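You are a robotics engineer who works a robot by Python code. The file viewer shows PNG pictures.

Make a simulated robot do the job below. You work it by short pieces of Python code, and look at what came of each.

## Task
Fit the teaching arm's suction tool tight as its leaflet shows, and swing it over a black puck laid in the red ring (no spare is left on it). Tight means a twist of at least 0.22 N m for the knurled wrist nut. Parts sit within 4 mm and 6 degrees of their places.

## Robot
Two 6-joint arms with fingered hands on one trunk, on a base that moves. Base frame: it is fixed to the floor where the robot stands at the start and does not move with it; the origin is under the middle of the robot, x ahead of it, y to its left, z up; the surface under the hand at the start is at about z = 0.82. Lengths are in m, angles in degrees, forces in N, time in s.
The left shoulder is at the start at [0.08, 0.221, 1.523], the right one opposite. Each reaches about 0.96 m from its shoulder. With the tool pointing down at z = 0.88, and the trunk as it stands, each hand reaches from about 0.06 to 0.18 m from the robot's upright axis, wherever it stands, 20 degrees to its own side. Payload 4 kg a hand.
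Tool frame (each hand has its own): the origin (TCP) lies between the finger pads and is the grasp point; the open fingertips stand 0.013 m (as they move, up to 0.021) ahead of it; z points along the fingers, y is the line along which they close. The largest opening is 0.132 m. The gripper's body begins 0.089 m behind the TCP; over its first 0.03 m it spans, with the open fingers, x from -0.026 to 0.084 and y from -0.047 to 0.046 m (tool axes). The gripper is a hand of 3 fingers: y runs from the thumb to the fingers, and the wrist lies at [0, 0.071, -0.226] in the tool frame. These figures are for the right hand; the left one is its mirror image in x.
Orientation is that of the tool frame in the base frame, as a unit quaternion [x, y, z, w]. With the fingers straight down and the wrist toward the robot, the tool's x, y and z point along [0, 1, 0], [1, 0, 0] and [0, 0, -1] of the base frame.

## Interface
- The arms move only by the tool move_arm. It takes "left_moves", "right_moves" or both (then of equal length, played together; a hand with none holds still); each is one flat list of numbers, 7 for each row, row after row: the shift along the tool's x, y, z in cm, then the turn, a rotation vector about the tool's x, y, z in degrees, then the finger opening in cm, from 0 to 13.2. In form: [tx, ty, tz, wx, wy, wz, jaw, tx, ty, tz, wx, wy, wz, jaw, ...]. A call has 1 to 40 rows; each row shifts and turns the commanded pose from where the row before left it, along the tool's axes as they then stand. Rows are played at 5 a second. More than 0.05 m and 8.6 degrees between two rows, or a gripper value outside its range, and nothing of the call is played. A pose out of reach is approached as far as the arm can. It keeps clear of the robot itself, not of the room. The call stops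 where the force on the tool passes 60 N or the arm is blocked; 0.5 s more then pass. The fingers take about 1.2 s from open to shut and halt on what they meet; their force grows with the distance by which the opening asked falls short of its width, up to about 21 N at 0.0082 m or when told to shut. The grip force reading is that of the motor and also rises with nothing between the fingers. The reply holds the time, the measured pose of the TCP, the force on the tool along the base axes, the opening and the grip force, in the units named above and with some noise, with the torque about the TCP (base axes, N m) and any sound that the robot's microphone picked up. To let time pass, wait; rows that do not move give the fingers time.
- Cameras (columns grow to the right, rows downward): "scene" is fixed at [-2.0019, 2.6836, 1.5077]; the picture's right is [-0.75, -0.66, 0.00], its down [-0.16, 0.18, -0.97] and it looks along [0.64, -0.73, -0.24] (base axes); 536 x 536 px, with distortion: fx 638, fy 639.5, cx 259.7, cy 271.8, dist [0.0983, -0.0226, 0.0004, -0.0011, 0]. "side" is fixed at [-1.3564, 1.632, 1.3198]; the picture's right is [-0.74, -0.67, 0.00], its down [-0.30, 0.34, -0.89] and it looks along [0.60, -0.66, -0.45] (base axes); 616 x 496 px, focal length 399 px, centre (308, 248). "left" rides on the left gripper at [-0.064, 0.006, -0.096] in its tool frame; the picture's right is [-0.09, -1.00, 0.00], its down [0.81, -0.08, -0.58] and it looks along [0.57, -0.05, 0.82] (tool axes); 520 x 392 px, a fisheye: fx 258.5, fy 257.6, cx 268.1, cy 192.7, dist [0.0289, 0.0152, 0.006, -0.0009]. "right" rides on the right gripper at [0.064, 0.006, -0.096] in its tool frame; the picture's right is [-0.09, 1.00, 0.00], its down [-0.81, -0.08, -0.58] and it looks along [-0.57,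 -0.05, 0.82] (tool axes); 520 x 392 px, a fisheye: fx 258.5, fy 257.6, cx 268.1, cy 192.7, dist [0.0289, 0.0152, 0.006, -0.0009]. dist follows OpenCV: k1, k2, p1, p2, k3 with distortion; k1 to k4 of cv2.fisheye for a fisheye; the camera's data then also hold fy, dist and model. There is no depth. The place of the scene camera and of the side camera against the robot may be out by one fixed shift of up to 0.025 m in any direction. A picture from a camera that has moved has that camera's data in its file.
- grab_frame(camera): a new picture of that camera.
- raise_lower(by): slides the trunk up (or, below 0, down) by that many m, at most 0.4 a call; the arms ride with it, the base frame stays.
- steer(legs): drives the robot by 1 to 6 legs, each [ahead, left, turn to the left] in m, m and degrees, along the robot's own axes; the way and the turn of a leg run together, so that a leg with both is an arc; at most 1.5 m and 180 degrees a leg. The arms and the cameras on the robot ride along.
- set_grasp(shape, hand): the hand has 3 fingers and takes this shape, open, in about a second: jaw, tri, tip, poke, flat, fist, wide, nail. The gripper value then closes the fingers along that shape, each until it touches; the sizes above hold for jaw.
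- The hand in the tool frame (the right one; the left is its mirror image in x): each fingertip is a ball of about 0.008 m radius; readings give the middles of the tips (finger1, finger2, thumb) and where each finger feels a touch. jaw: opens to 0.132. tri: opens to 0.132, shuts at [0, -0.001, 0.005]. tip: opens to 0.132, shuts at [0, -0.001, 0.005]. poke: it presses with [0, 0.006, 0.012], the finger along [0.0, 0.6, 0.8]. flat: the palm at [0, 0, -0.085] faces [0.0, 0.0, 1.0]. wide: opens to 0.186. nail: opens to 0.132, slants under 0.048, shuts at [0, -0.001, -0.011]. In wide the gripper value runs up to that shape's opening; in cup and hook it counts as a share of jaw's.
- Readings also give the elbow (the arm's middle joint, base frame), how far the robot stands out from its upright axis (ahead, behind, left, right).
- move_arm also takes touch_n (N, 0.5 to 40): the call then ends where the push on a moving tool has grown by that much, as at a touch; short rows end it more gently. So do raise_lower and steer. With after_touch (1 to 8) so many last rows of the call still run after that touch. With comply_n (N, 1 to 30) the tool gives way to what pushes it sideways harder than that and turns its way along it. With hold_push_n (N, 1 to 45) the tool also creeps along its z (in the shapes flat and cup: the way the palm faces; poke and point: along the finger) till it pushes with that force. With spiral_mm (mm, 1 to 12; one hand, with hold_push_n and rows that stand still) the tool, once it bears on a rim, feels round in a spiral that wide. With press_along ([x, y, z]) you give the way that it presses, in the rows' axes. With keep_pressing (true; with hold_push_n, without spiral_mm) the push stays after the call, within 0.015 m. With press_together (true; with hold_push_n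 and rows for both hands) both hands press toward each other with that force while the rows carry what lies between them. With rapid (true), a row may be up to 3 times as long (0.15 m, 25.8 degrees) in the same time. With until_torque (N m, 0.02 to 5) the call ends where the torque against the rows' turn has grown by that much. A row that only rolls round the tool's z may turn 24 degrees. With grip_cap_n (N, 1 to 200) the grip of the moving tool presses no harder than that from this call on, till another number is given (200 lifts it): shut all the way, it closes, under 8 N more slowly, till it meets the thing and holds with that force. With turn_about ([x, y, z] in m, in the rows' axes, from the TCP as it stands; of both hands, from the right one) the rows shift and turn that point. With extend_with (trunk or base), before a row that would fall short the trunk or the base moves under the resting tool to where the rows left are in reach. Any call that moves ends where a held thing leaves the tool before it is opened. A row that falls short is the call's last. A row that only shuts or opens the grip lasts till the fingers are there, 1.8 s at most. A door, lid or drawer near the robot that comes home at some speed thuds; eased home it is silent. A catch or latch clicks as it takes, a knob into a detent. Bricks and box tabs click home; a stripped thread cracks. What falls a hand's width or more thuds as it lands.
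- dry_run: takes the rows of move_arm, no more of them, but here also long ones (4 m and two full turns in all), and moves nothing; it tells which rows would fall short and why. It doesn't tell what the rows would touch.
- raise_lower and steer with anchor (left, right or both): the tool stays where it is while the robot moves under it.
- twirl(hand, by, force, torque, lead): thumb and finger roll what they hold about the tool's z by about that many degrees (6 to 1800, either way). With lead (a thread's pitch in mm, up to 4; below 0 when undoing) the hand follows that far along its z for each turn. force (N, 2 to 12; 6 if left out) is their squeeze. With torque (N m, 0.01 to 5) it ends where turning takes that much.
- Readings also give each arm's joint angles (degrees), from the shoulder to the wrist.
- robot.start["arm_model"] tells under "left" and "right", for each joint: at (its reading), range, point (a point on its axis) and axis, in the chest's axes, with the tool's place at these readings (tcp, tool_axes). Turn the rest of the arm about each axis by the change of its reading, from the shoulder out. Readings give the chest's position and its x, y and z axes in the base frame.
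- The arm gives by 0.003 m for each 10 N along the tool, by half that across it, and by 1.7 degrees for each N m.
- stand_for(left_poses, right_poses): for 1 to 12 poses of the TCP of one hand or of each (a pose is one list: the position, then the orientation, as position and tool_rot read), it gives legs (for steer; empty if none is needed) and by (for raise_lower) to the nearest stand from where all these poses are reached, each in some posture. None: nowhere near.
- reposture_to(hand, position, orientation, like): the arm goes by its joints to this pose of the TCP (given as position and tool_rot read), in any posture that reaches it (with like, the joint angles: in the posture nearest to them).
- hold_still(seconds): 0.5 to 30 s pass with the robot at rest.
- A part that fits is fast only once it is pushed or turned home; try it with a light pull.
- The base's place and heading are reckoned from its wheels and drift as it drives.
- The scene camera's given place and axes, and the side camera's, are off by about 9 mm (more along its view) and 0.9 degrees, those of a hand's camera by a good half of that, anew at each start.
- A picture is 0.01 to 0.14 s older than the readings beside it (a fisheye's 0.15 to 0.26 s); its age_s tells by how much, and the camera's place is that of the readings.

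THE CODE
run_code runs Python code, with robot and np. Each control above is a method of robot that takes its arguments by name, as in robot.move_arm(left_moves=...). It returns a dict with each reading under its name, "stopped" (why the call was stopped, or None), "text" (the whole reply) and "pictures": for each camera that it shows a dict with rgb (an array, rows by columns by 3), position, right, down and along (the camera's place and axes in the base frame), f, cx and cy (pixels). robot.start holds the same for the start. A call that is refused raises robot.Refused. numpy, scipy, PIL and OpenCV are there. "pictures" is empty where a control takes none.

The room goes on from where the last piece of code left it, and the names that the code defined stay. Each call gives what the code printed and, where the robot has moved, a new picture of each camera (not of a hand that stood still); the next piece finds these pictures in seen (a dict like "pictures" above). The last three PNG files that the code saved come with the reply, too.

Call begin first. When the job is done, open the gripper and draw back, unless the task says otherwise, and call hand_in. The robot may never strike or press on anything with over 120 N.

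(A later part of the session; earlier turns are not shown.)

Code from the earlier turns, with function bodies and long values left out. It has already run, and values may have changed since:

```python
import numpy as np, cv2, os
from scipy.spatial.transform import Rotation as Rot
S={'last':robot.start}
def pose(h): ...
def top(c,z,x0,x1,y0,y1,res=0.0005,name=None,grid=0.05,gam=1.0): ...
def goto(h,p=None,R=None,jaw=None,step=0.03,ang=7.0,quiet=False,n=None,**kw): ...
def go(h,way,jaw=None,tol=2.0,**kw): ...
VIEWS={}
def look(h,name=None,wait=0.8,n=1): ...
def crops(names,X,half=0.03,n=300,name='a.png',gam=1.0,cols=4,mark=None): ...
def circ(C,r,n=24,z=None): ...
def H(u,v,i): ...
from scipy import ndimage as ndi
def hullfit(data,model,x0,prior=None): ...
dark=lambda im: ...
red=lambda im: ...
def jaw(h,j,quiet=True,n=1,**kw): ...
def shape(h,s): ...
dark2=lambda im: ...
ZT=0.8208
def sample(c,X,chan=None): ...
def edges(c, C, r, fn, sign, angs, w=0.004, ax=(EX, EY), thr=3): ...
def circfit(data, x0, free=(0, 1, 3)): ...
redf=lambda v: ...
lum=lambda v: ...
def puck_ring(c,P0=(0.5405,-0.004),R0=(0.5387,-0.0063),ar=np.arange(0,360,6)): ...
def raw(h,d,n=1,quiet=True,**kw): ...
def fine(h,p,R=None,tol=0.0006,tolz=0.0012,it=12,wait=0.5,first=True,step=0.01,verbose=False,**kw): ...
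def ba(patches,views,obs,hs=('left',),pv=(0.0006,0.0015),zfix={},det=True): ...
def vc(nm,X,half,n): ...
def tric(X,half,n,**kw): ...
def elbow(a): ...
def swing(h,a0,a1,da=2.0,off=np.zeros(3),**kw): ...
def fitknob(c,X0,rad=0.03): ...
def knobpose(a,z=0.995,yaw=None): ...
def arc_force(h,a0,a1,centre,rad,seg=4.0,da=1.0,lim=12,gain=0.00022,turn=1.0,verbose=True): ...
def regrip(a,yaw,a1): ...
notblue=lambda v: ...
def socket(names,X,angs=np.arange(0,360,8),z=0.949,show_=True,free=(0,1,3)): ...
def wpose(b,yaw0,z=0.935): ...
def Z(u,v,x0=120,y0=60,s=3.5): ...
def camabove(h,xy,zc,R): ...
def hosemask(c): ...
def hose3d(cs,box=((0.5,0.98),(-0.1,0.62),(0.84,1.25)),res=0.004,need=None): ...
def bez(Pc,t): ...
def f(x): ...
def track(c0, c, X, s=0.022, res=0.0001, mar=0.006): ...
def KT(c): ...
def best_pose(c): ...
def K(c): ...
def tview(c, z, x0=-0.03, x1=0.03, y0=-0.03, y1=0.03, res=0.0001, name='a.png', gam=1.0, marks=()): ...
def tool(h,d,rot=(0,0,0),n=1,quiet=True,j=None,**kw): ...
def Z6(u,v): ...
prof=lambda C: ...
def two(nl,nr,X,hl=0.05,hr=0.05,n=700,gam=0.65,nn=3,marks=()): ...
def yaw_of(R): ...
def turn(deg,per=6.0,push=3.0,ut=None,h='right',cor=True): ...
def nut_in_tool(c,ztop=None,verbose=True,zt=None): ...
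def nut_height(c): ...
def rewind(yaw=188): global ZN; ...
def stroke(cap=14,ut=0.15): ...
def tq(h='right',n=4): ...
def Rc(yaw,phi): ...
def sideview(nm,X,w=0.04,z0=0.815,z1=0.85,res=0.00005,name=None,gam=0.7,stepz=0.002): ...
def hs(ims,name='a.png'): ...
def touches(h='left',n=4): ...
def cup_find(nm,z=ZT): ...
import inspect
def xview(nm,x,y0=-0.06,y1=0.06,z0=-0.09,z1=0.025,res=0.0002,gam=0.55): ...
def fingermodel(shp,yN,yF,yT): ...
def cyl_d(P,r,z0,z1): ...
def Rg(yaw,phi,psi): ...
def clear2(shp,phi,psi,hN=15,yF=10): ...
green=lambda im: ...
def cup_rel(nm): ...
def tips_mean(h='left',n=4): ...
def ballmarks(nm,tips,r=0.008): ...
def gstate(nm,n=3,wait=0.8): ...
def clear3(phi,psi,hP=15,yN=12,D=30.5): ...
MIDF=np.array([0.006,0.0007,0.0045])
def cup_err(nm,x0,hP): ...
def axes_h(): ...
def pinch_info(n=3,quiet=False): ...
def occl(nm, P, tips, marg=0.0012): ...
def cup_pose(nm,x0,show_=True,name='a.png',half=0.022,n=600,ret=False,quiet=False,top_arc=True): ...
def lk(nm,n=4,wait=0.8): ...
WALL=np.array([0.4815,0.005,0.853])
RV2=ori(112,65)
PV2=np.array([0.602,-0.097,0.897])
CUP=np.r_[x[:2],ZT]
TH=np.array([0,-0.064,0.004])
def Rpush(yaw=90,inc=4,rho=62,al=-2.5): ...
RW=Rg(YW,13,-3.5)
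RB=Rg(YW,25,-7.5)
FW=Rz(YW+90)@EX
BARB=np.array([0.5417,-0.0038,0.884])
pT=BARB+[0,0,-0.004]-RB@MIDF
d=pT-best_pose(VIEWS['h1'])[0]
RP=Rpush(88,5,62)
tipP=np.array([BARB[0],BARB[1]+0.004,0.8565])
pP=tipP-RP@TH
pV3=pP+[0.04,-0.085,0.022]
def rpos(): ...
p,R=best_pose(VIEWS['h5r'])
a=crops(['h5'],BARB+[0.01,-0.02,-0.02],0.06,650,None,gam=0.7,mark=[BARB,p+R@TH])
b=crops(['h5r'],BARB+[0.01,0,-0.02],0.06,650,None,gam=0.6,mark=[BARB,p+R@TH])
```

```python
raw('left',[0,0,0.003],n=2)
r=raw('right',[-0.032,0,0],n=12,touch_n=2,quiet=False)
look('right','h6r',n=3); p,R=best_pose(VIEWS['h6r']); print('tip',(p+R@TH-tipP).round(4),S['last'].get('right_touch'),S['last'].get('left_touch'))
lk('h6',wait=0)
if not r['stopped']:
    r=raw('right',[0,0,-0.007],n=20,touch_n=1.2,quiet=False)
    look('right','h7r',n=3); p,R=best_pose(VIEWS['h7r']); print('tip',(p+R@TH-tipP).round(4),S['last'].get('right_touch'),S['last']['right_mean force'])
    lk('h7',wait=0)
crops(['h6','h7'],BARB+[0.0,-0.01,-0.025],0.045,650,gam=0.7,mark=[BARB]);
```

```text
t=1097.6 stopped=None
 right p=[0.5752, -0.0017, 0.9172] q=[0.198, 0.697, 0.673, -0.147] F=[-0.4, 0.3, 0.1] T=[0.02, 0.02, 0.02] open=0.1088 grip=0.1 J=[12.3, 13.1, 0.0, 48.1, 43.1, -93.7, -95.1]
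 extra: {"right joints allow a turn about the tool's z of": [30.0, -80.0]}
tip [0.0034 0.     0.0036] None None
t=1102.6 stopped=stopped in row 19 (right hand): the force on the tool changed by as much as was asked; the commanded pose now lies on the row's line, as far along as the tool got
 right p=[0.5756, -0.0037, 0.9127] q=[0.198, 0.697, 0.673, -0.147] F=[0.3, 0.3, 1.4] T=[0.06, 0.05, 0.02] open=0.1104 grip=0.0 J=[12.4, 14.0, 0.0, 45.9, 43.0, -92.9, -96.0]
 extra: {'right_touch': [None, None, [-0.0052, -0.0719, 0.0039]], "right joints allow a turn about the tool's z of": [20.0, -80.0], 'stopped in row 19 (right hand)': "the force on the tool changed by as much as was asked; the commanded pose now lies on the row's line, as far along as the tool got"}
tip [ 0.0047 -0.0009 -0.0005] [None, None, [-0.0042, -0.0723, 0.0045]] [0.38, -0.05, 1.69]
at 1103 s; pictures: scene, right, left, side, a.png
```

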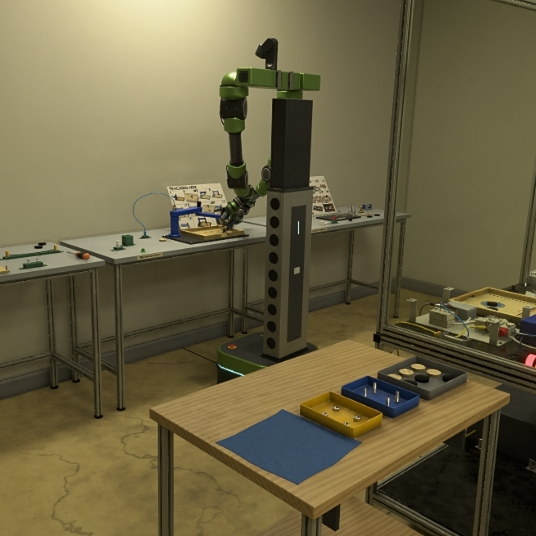

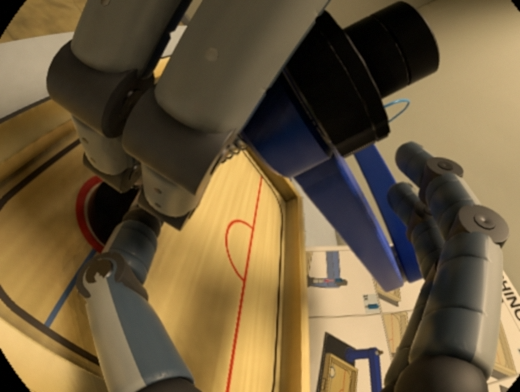

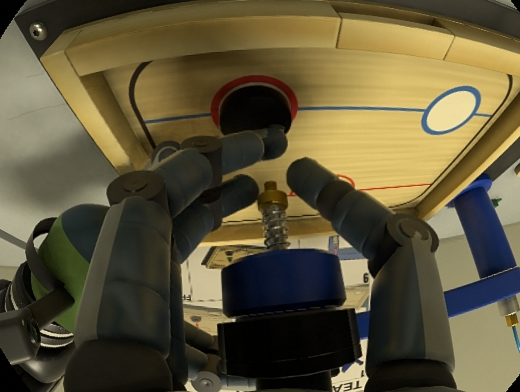

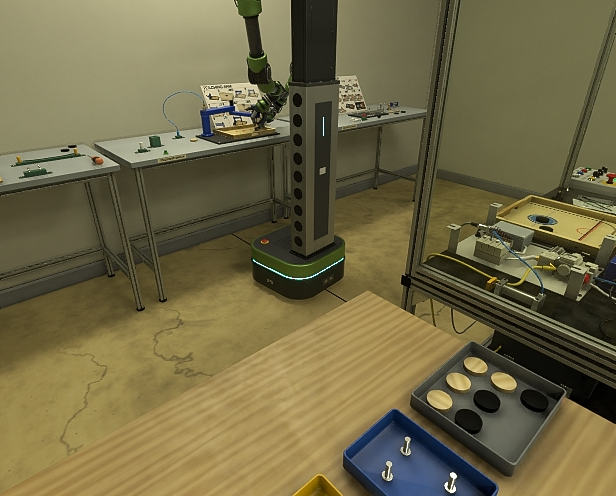

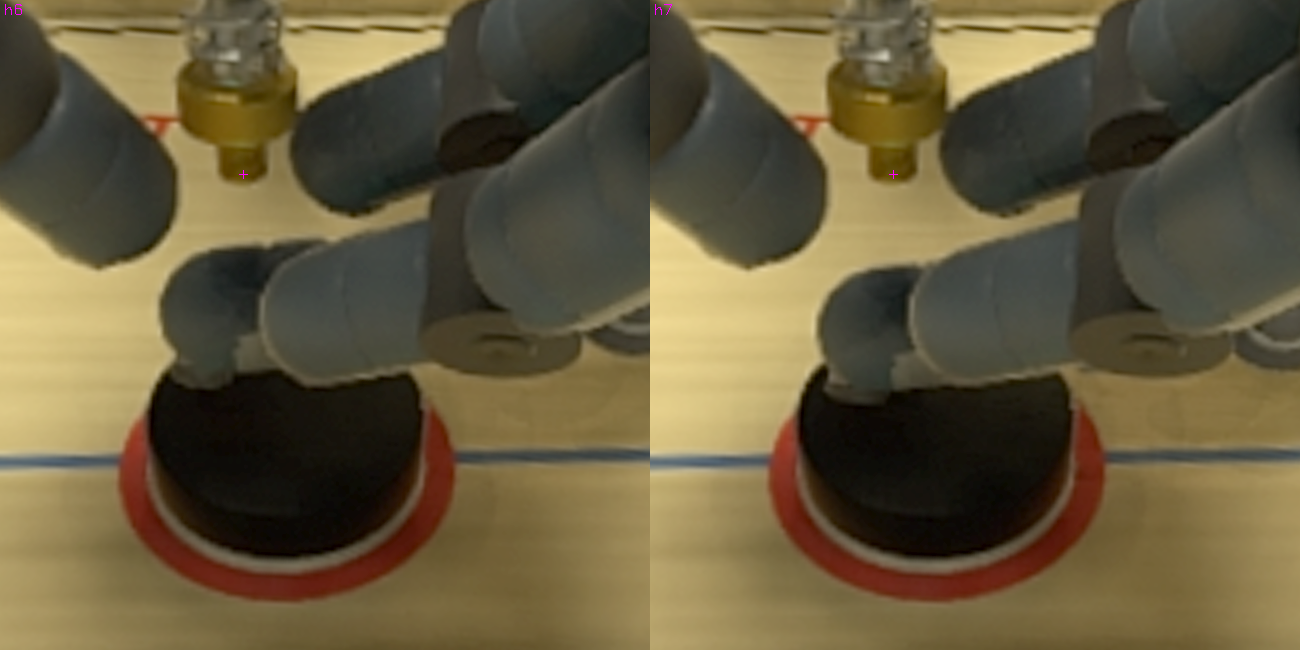

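```python
raw('right',[0,0,0.003],n=3)
look('right','h8r',n=2); p,R=best_pose(VIEWS['h8r']); print('tip',(p+R@TH-tipP).round(4),S['last'].get('right_touch'),S['last']['right_mean force']); lk('h8',wait=0,n=2)
r=raw('right',[0.034,0,0],n=10)
look('right','h9r',n=6); p,R=best_pose(VIEWS['h9r']); print('tip',(p+R@TH-tipP).round(4),S['last'].get('right_touch')); lk('h9',wait=0,n=2)
crops(['h6','h8','h9'],BARB+[0.0,-0.01,-0.03],0.04,450,gam=0.7,mark=[BARB]);
raw('left',[0,0,-0.006],n=2); raw('left',-0.06*FW+[0,0,0.0],n=8)
look('right','rb1',n=8); 
go('left',(WALL+[0,0,0.05]-RW@MIDF,RW),jaw=6,quiet=True); lk('w0')
top(K('w0'),0.853,0.45,0.52,-0.04,0.05,0.00012,'b.png');
crops(['rb1'],BARB,0.03,600,'c.png',gam=0.6,mark=[BARB]);
```

```text
tip [ 0.0044 -0.0023  0.0025] None [0.14, -0.07, -0.17]
tip [ 0.038  -0.0023  0.002 ] None
at 1114 s; pictures: scene, right, left, side, a.png, b.png, c.png
```

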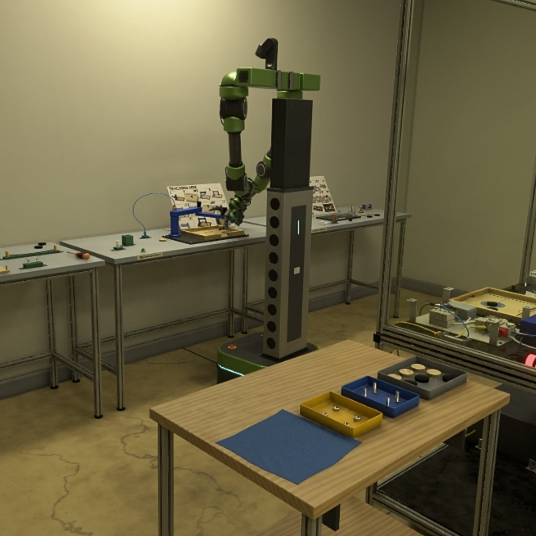

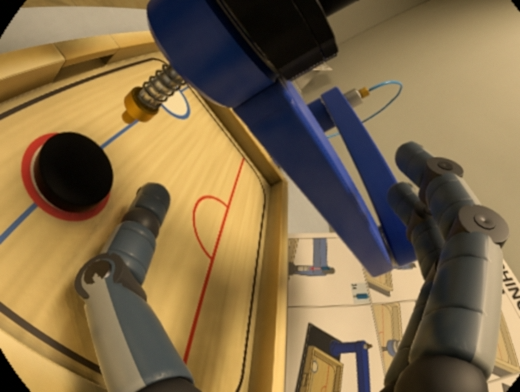

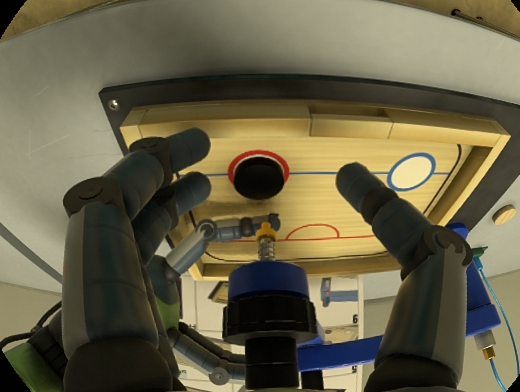

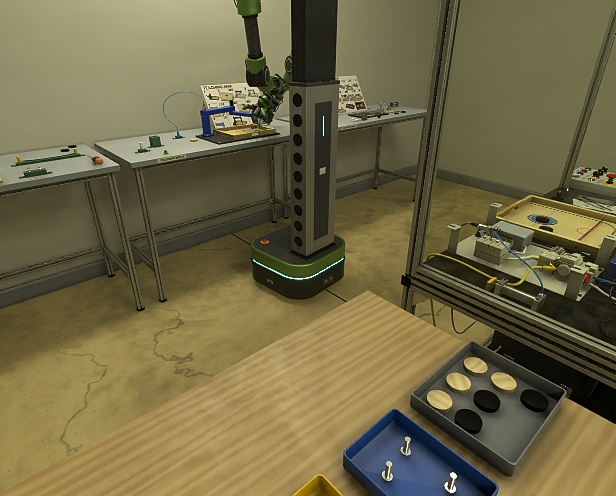

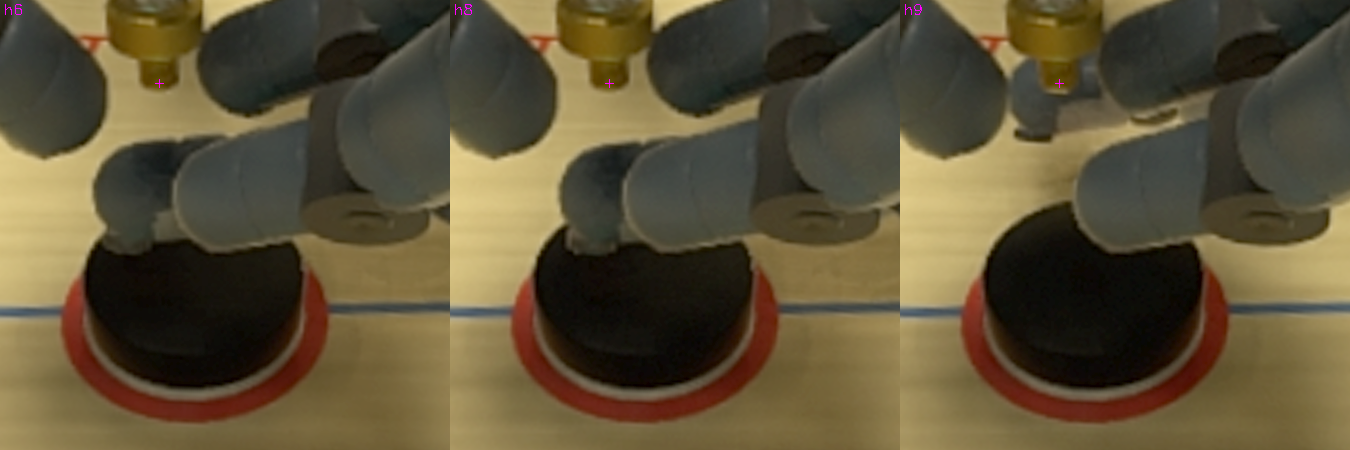

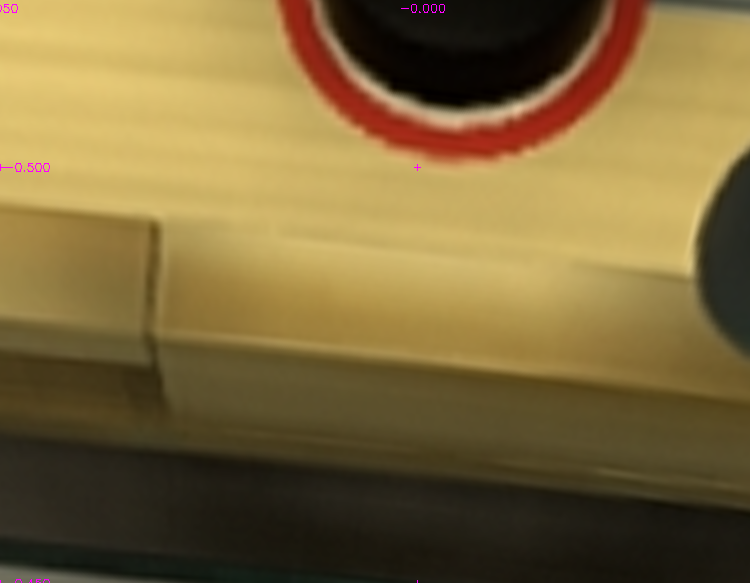

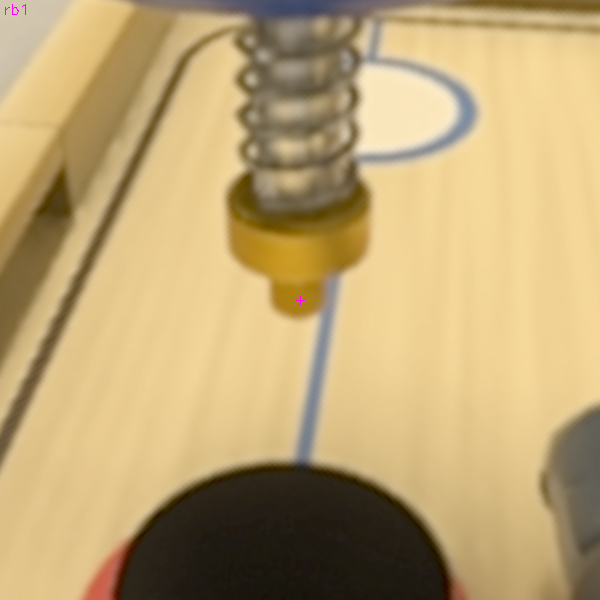

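```python
WALL=np.array([0.4828,0.005,0.853])
RG=Rg(-75,13,-3.5); pG=CUP+[0,0,0.016]-RG@MIDF
go('left',[(np.array([0.475,0.1,0.91]),RW),(np.array([0.48,0.30,0.91]),RW),(np.array([0.50,0.50,0.90]),Rg(-85,13,-3.5)),(pG+[0,0,0.04],RG)],jaw=3.0,quiet=True)
lk('k0'); x=cup_pose('k0',[*CUP[:2],ZT-0.001,0,0],show_=False); CUP=np.r_[x[:2],ZT]; pG=CUP+[0,0,0.016]-RG@MIDF
go('left',(pG+[0,0,0.006],RG),step=0.008,quiet=True)
lk('k1'); x,d=cup_err('k1',x,0.0172)
raw('left',d+[0,0,0.001],n=3); jaw('left',2.2,n=2)
lk('k2'); x,d=cup_err('k2',x,0.0172); cup_pose('k2',x,quiet=True,half=0.03);
```

```text
k0 top [0.5205 0.6248 0.8383] tilt fw -1.0 side -0.1 e 0.11 | top rel. pinch fw/side/up [  0.9   2.2 -38.7] axis tool [ 0.209 -0.062 -0.976]
k1 top [0.5207 0.6256 0.8386] tilt fw -1.0 side 0.2 e 0.19 | top rel. pinch fw/side/up [ 1.6 -0.9 -6.1] axis tool [ 0.21  -0.058 -0.976]
  move hand by [ 1.4  1.3 -6.9]
k2 top [0.5208 0.6253 0.8372] tilt fw -1.1 side 0.2 e 0.20 | top rel. pinch fw/side/up [-0.2  0.4  1. ] axis tool [ 0.206 -0.059 -0.977]
  move hand by [-0.1 -0.5  0.2]
at 1128 s; pictures: scene, left, side, a.png
```

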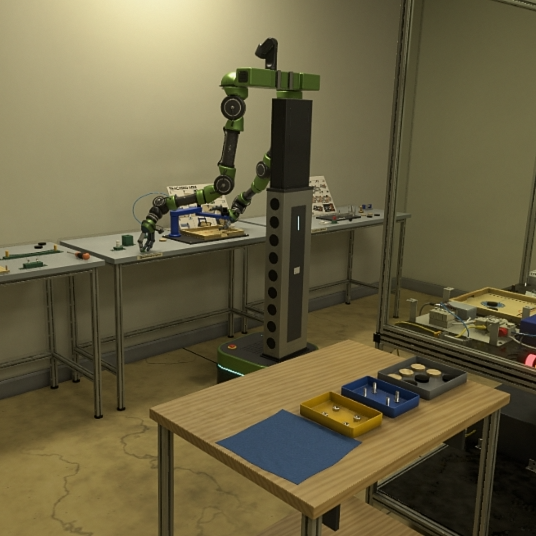

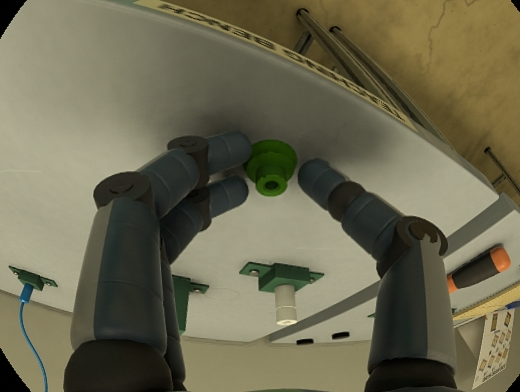

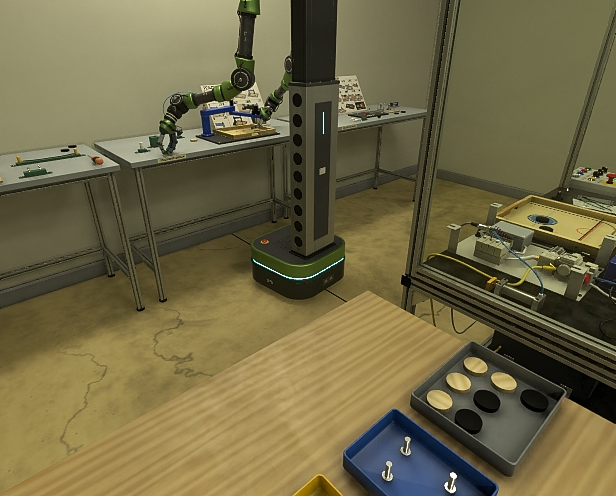

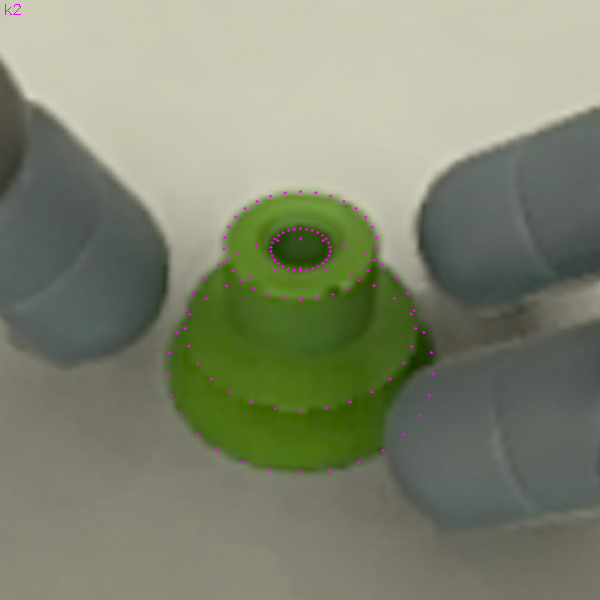

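```python
jaw('left',1.6,n=2); jaw('left',1.15,n=2)
pinch_info(n=1); lk('k3',wait=0); x3,i0=cup_pose('k3',x,show_=False,n=450,ret=True)
raw('left',[0,0,0.008],n=4); pinch_info(n=2); lk('k4',wait=0); x4,i1=cup_pose('k4',x3+[0,0,0.0075,0,0],show_=False,n=450,ret=True)
hs([i0,i1],'a.png')
```

```text
open 0.0119 grip 2.4 F [0.06, -0.46, 0.77]
  N ball [-17.8  10.4  -4.8] touch [nan nan nan] 
  F ball [ 6.  13.5  0.4] touch [ 2.8  8.2 -3.3] az 31 el -31
  T ball [ -6.5 -14.    1.7] touch [-2.1 -7.6  0.2] az 34 el -11
  line az 24 el -3 len 30.3
k3 top [0.521  0.6244 0.8378] tilt fw 0.8 side 3.2 e 0.21 | top rel. pinch fw/side/up [-0.3  0.9  1.6] axis tool [ 0.239 -0.006 -0.971]
open 0.0111 grip 0.6 F [-0.01, -0.29, 0.06]
  N ball [-17.1  11.8  -5.5] touch [nan nan nan] 
  F ball [ 6.6 12.9 -0.7] touch [ 2.2  7.3 -0.5] az 38 el 2
  T ball [ -7.  -13.6   0. ] touch [-1.5 -6.7 -0.5] az 39 el -4
  line az 27 el -1 len 29.8
k4 top [0.5199 0.6241 0.8464] tilt fw -0.2 side 0.6 e 0.22 | top rel. pinch fw/side/up [-0.5  0.6  0.9] axis tool [ 0.223 -0.052 -0.973]
at 1134 s; pictures: scene, left, side, a.png
```

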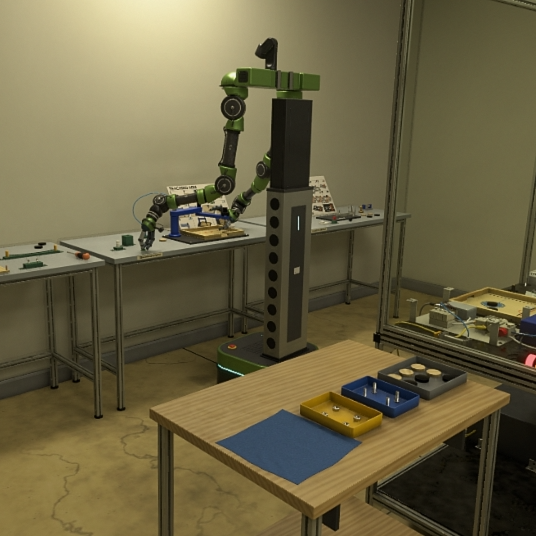

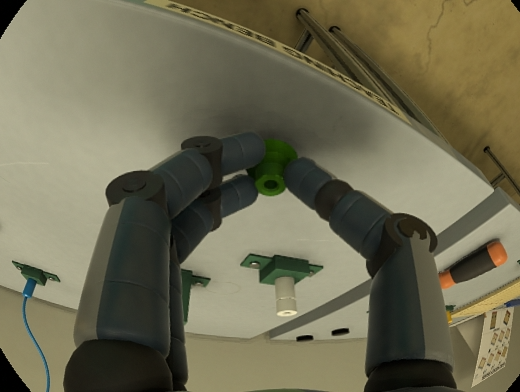

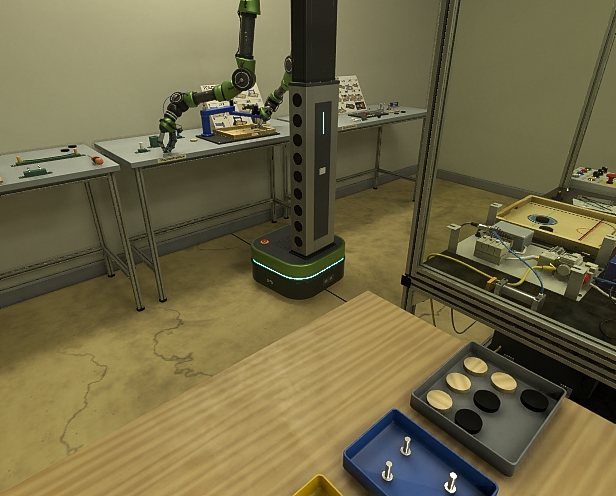

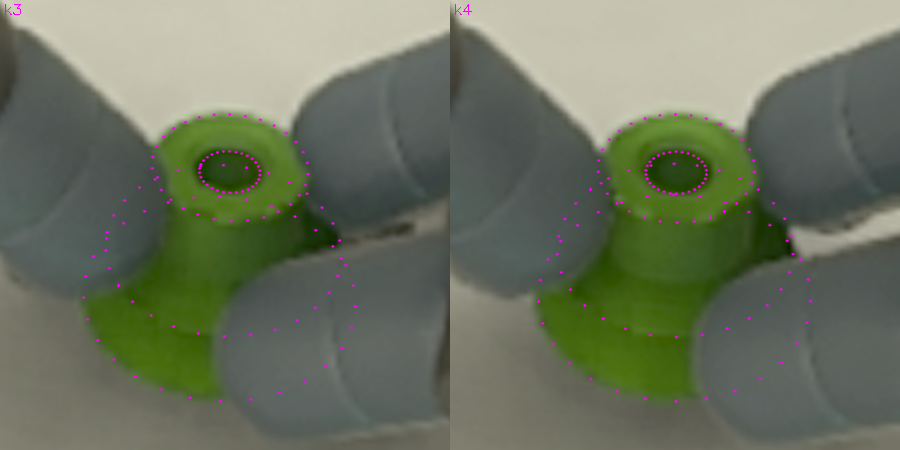

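```python
def x_in_hand(up=0.0005):
    p,R=pose('left'); return np.r_[p+R@MIDF+[0,0,up-0.018],0,0]
R1=Rg(-88,13,-3.5)
def at(xy,zb,R): return (np.r_[xy,zb+0.017]-R@MIDF,R)
go('left',[at((0.515,0.44),0.834,R1)],step=0.016,ang=3,quiet=True)
lk('k5',wait=0.6,n=2); x=cup_pose('k5',x_in_hand(),show_=False)
p,R=best_pose(VIEWS['k5']); up_=x[2]+0.018-(p+R@MIDF)[2]
if up_>-0.001 and S['last'].get('left_touch'):
    go('left',[at((0.505,0.36),0.866,RW),at((0.495,0.13),0.866,RW),at((0.484,0.06),0.864,RW),at(WALL[:2],0.860,RW)],step=0.018,ang=3,quiet=True)
    lk('k6',wait=0.6,n=3); x=cup_pose('k6',x_in_hand(),show_=False)
    wl=[np.array([[0.4828+s*0.0065+0.075*(y-0.005),y,0.853] for y in np.arange(-0.02,0.035,0.002)]) for s in(-1,1)]
    crops(['k6'],x[:3]+[0,0,0.003],0.04,800,gam=0.7,mark=wl+[circ(np.r_[x[:2],0.853],0.014)]); print(x[:3],S['last'].get('left_touch'))
```

```text
k5 top [0.5159 0.4384 0.8514] tilt fw -1.3 side 2.0 e 0.15 | top rel. pinch fw/side/up [-0.2  0.8  0.6] axis tool [ 0.206 -0.027 -0.978]
k6 top [0.4801 0.0041 0.8817] tilt fw -4.0 side 3.7 e 0.21 | top rel. pinch fw/side/up [-2.1  1.2  2.8] axis tool [ 0.164  0.004 -0.986]
[0.4816 0.005  0.8638] [None, [0.0077, 0.0074, 0.0056], [0.004, -0.0053, 0.0037]]
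at 1146 s; pictures: scene, left, side, a.png
```

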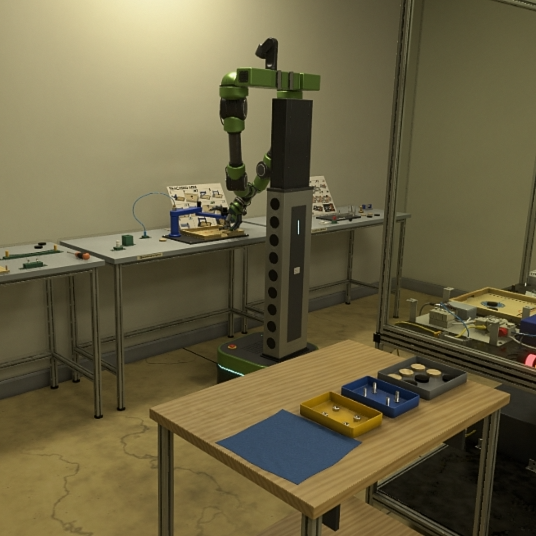

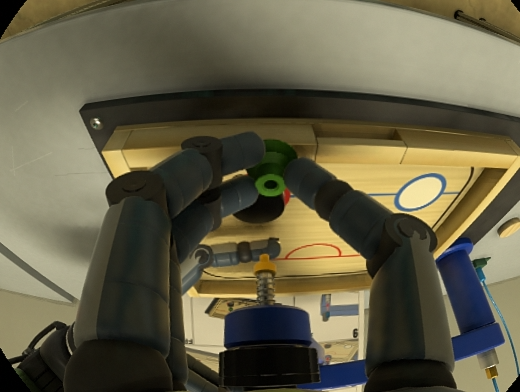

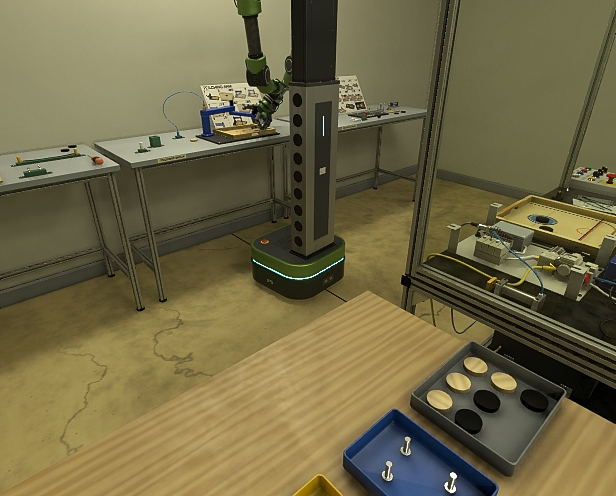

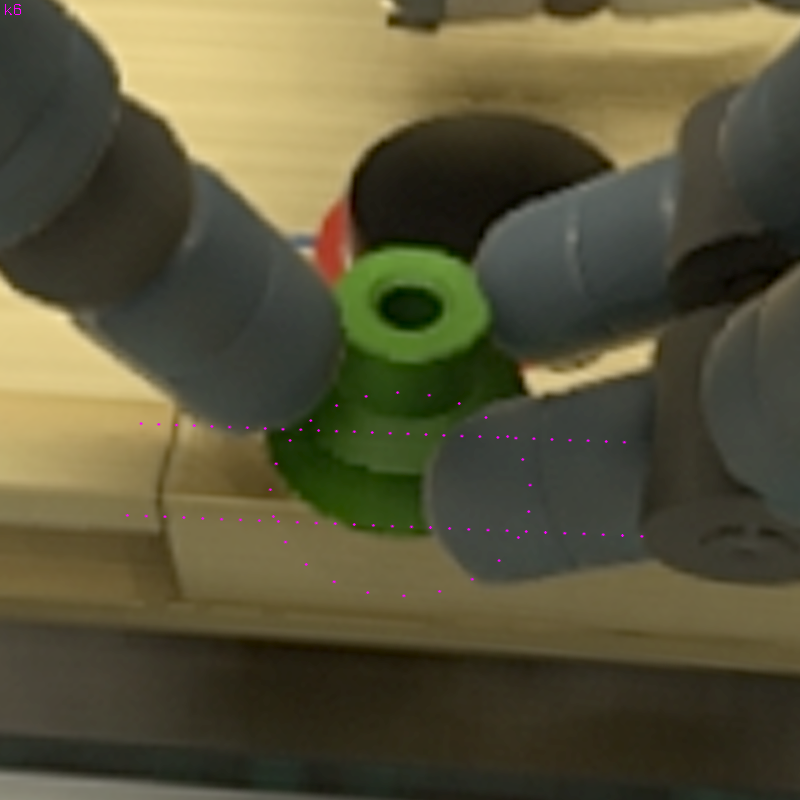

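```python
C0=np.array([0.4855,0.0315,0.855])
crops(['w0','k6','h0','h3','rb1','rb0','h4r','s0'],C0,0.016,340,gam=0.9,mark=[C0]);
```

```text
at 1146 s; pictures: a.png
```

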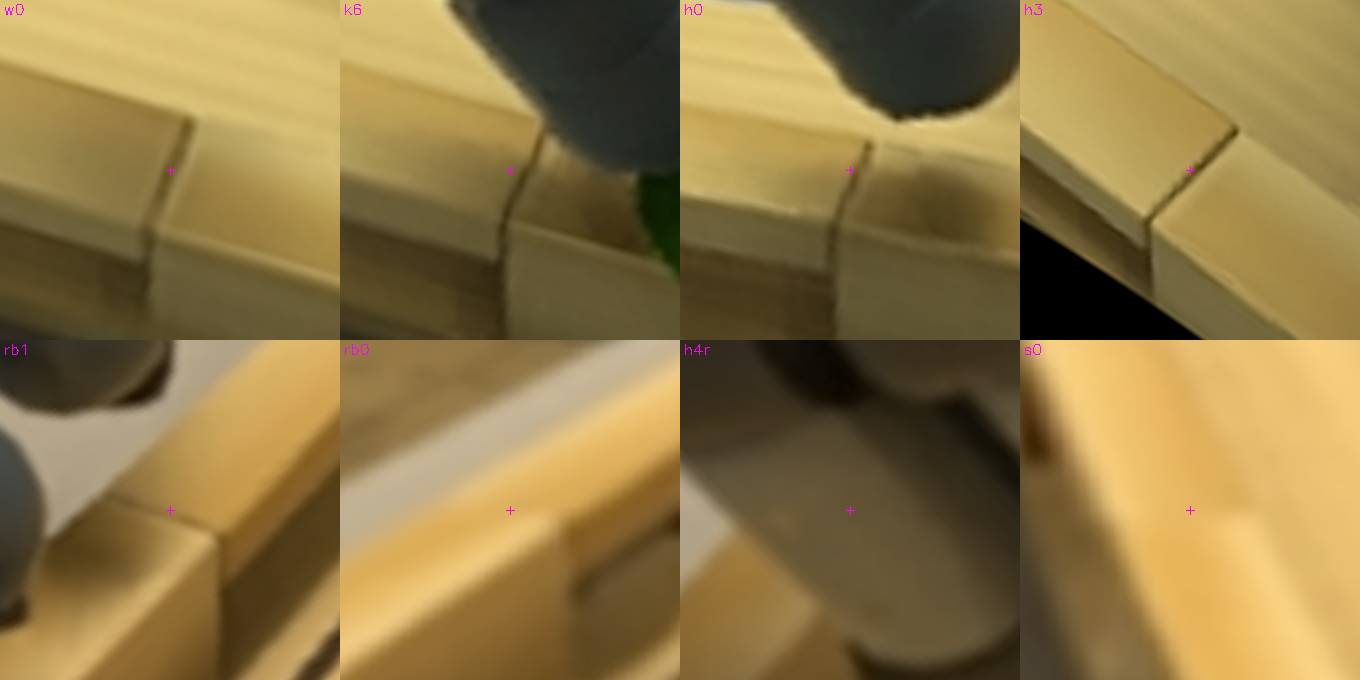

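```python
WALL=np.array([0.483,0.005,0.855])
def hole_px(nm,guess=None):
    # centre of the cup's dark hole in the raw left picture
    c=VIEWS[nm]; g=c['rgb'][...,1].astype(np.float32); u0,v0=(271,184) if guess is None else guess
    s=6; sub=cv2.resize(g[int(v0)-12:int(v0)+13,int(u0)-12:int(u0)+13],None,fx=s,fy=s,interpolation=cv2.INTER_CUBIC)
    lo=sub[50:100,50:100].min(); hi=np.percentile(sub,80); m=sub<(lo+hi)/2; lab,n=ndi.label(m); k=np.unravel_index(sub[50:100,50:100].argmin(),(50,50)); m=lab==lab[k[0]+50,k[1]+50]
    v,u=ndi.center_of_mass(m); return np.array([(u+.5)/s-.5+int(u0)-12,(v+.5)/s-.5+int(v0)-12]).round(2),int(m.sum())
for nm in('k4','k5','k6'): print(nm,hole_px(nm))
wl=[np.array([[0.483+s*0.007+0.075*(y-0.005),y,0.855] for y in np.arange(-0.02,0.035,0.002)]) for s in(-1,1)]
names=[]
for i,dz in enumerate((-0.0045,-0.0015,-0.0015)):
    raw('left',[0,0,dz],n=3 if i==0 else 1); lk('l%d'%i,wait=0.6,n=3); names.append('l%d'%i); p,R=best_pose(VIEWS['l%d'%i]); print(i,(p+R@MIDF).round(4),hole_px('l%d'%i),S['last'].get('left_touch'),S['last']['left_mean force'])
    if np.linalg.norm(hole_px('l%d'%i)[0]-hole_px('k6')[0])>0.9: break
crops(names,WALL+[0,0,0.006],0.03,450,gam=0.7,mark=wl);
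```

```text
k4 (array([270.72, 184.09]), 4089)
k5 (array([270.29, 184.01]), 3882)
k6 (array([270.42, 184.15]), 3453)
0 [0.4797 0.0046 0.8735] (array([270.4 , 184.15]), 3479) [None, [0.0081, 0.0075, 0.0051], [0.0045, -0.0057, 0.0037]] [0.02, -0.29, -0.4]
1 [0.48   0.005  0.8733] (array([271.22, 185.04]), 3481) [None, [0.0067, 0.0105, 0.0112], [0.004, -0.0055, 0.0043]] [-0.12, 0.17, 0.53]
at 1148 s; pictures: scene, left, side, a.png
```

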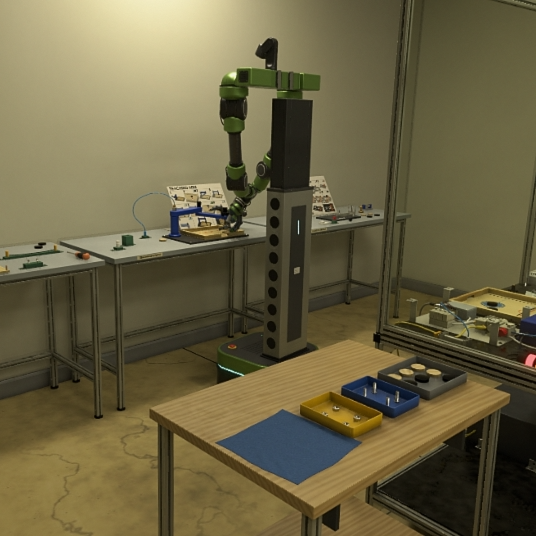

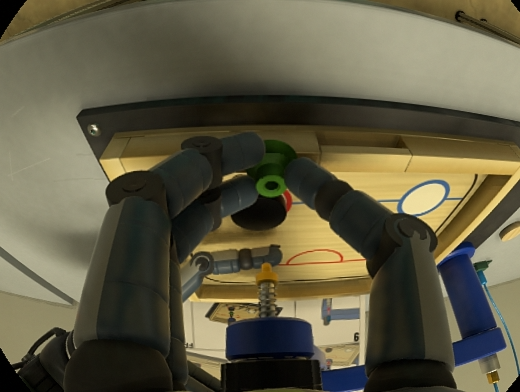

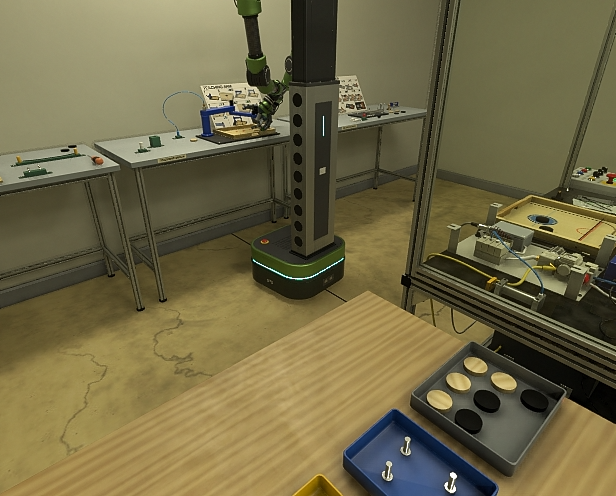

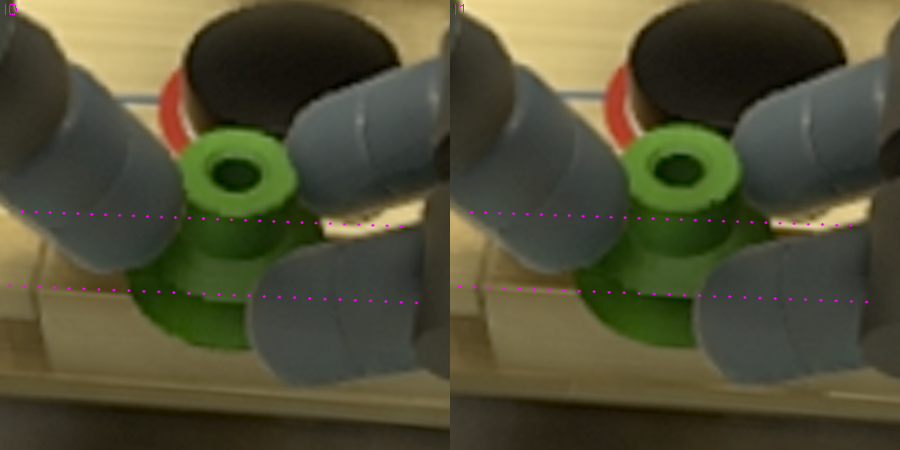

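```python
jaw('left',1.6,n=3); jaw('left',2.2,n=2); jaw('left',3.0,n=2)
lk('m0',n=3)
p,R=best_pose(VIEWS['m0']); Pm=p+R@MIDF
go('left',(Pm+[0.001,0,0.003]-RB@MIDF,RB),ang=2,quiet=True)
lk('m1',n=5)
crops(['m0','m1'],WALL+[0,0,0.008],0.03,600,gam=0.7,mark=wl);
im=VIEWS['m1']['rgb'].astype(float); print([im[v,u] for u,v in((272,180),(272,150),(265,140),(290,130),(272,200),(230,180),(305,180))])
```

```text
[array([ 9., 30.,  0.]), array([ 78., 121.,  37.]), array([52., 79., 27.]), array([87., 77., 42.]), array([43., 38., 21.]), array([26., 30., 23.]), array([130., 115.,  71.])]
at 1155 s; pictures: scene, left, side, a.png
```

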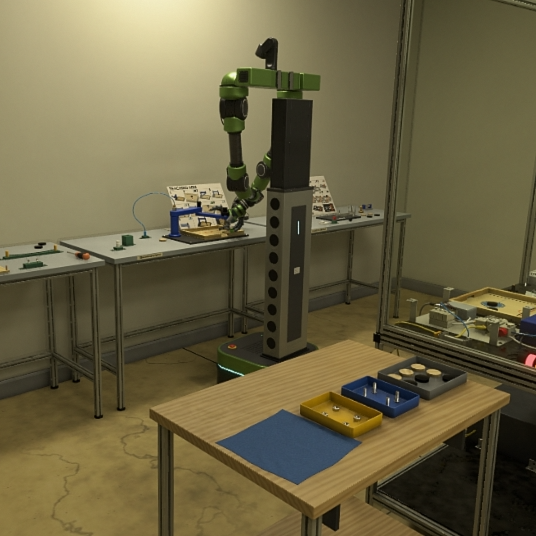

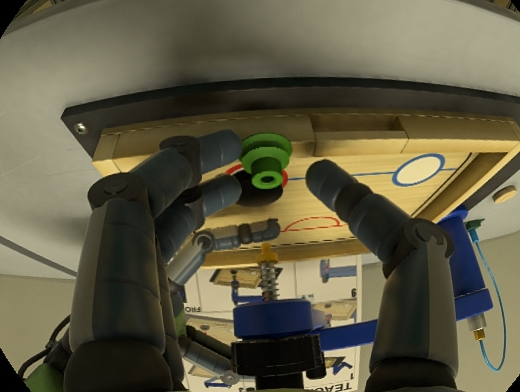

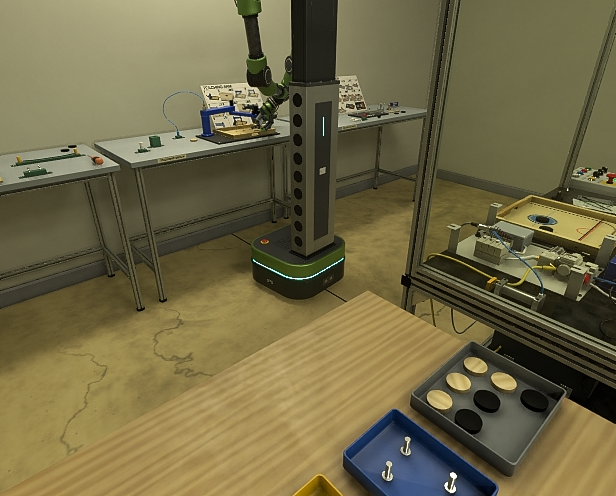

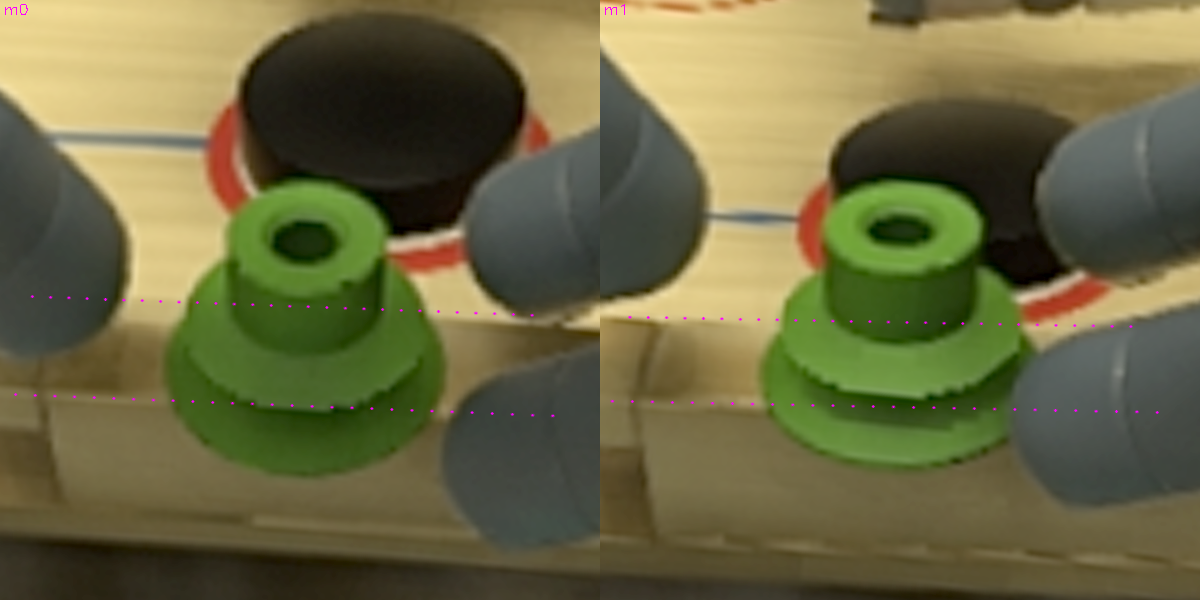

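```python
src=inspect.getsource(cup_pose)
src=src.replace("G=(im[...,1]-im[...,2])/(im[...,1]+15)*100","G=im[...,1]-im[...,0]").replace("fw,yh,_=axes_h()","yh=R[:,1]*[1,1,0]; yh/=np.linalg.norm(yh); fw=np.array([-yh[1],yh[0],0]); fw*=np.sign(fw@R[:,0])")
src=src.replace("top_arc=True):","top_arc=True,upright=False):").replace("for h,r,an,q,nr in data])","for h,r,an,q,nr in data]+([y[3:]*300] if upright else []))").replace("loss='cauchy',f_scale=0.35","loss='soft_l1' if upright else 'cauchy',f_scale=0.35")
CUPSRC=src; exec(src)
for nm,x0 in(('k2',[*CUP[:2],ZT-.001,0,0]),('d5',[0.522,0.6251,0.8193,0,0]),('d7',[0.5229,0.6245,0.8198,0,0]),('d10',[0.5215,0.6226,0.8227,0,0]),('k4',[0.52,0.624,0.8284,0,0]),('k6',[0.482,0.005,0.861,0,0]),('m0',[0.481,0.005,0.855,0,0]),('m1',[0.481,0.005,0.855,0,0])):
    if 'tips' not in VIEWS[nm]: VIEWS[nm]['tips']=[[-0.012,0.02,0.005],[0.012,0.02,0.005],[0,-0.021,0.004]]
    x=cup_pose(nm,x0,show_=False)
    if nm in('k2','d5','m0','m1'): x=cup_pose(nm,x0,show_=nm=='m1',upright=True)
```

```text
k2 top [0.5205 0.6252 0.8375] tilt fw -1.4 side 0.4 e 0.11 | top rel. pinch fw/side/up [-0.5  0.5  1.3] axis tool [ 0.202 -0.054 -0.978]
k2 top [0.5206 0.6252 0.8376] tilt fw -0.0 side 0.0 e 0.20 | top rel. pinch fw/side/up [-0.4  0.5  1.3] axis tool [ 0.225 -0.061 -0.972]
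d5 top [0.5216 0.6247 0.8376] tilt fw -1.3 side 0.8 e 0.19 | top rel. pinch fw/side/up [-0.2 -0.6 -1.7] axis tool [ 0.357 -0.095 -0.929]
d5 top [0.5215 0.6247 0.8377] tilt fw -0.0 side 0.0 e 0.28 | top rel. pinch fw/side/up [-0.3 -0.6 -1.5] axis tool [ 0.378 -0.107 -0.92 ]
d7 top [0.5226 0.6236 0.838 ] tilt fw -1.9 side 2.5 e 0.20 | top rel. pinch fw/side/up [-0.4 -0.3  1.1] axis tool [ 0.347 -0.064 -0.936]
d10 top [0.5217 0.6227 0.8405] tilt fw -1.7 side 3.1 e 0.19 | top rel. pinch fw/side/up [ 0.1 -0.4 -0.6] axis tool [ 0.352 -0.055 -0.934]
k4 top [0.5197 0.624  0.8466] tilt fw -0.5 side 0.9 e 0.20 | top rel. pinch fw/side/up [-0.6  0.6  1.1] axis tool [ 0.217 -0.045 -0.975]
k6 top [0.4813 0.0042 0.8804] tilt fw -2.2 side 3.0 e 0.19 | top rel. pinch fw/side/up [-1.   0.9  1.5] axis tool [ 0.196 -0.008 -0.981]
m0 top [0.4784 0.0046 0.876 ] tilt fw -1.9 side 0.3 e 0.13 | top rel. pinch fw/side/up [-1.6  0.7  2.8] axis tool [ 0.201 -0.055 -0.978]
m0 top [0.4789 0.0046 0.8756] tilt fw -0.1 side 0.0 e 0.20 | top rel. pinch fw/side/up [-1.1  0.6  2.5] axis tool [ 0.232 -0.061 -0.971]
m1 top [0.4791 0.0051 0.8745] tilt fw -1.9 side 0.4 e 0.11 | top rel. pinch fw/side/up [-2.   2.3 -1.3] axis tool [ 0.38  -0.121 -0.917]
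m1 top [0.4791 0.0051 0.8746] tilt fw -0.1 side 0.0 e 0.20 | top rel. pinch fw/side/up [-1.9  2.3 -1.2] axis tool [ 0.409 -0.127 -0.904]
at 1155 s; pictures: a.png
```

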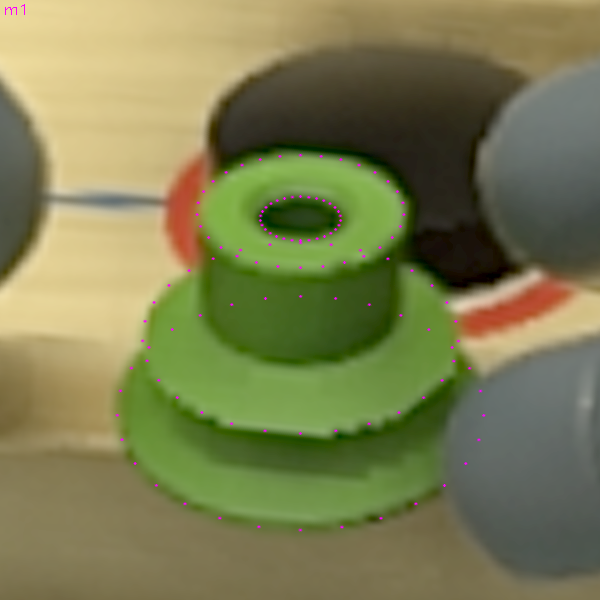

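```python
fw,yh,Rw=axes_h()
raw('left',-0.0005*fw+0.0021*yh+[0,0,-0.0037],n=3); jaw('left',2.1,n=2)
lk('m2',n=5); x=cup_pose('m2',x,upright=True,half=0.028); print(hole_px('m2',(271,184)),S['last'].get('left_touch'))
```

```text
m2 top [0.4801 0.0053 0.8742] tilt fw -0.1 side 0.0 e 0.21 | top rel. pinch fw/side/up [-1.2 -0.1  2.7] axis tool [ 0.412 -0.127 -0.902]
(array([272.83, 186.62]), 2350) None
at 1157 s; pictures: scene, left, side, a.png
```

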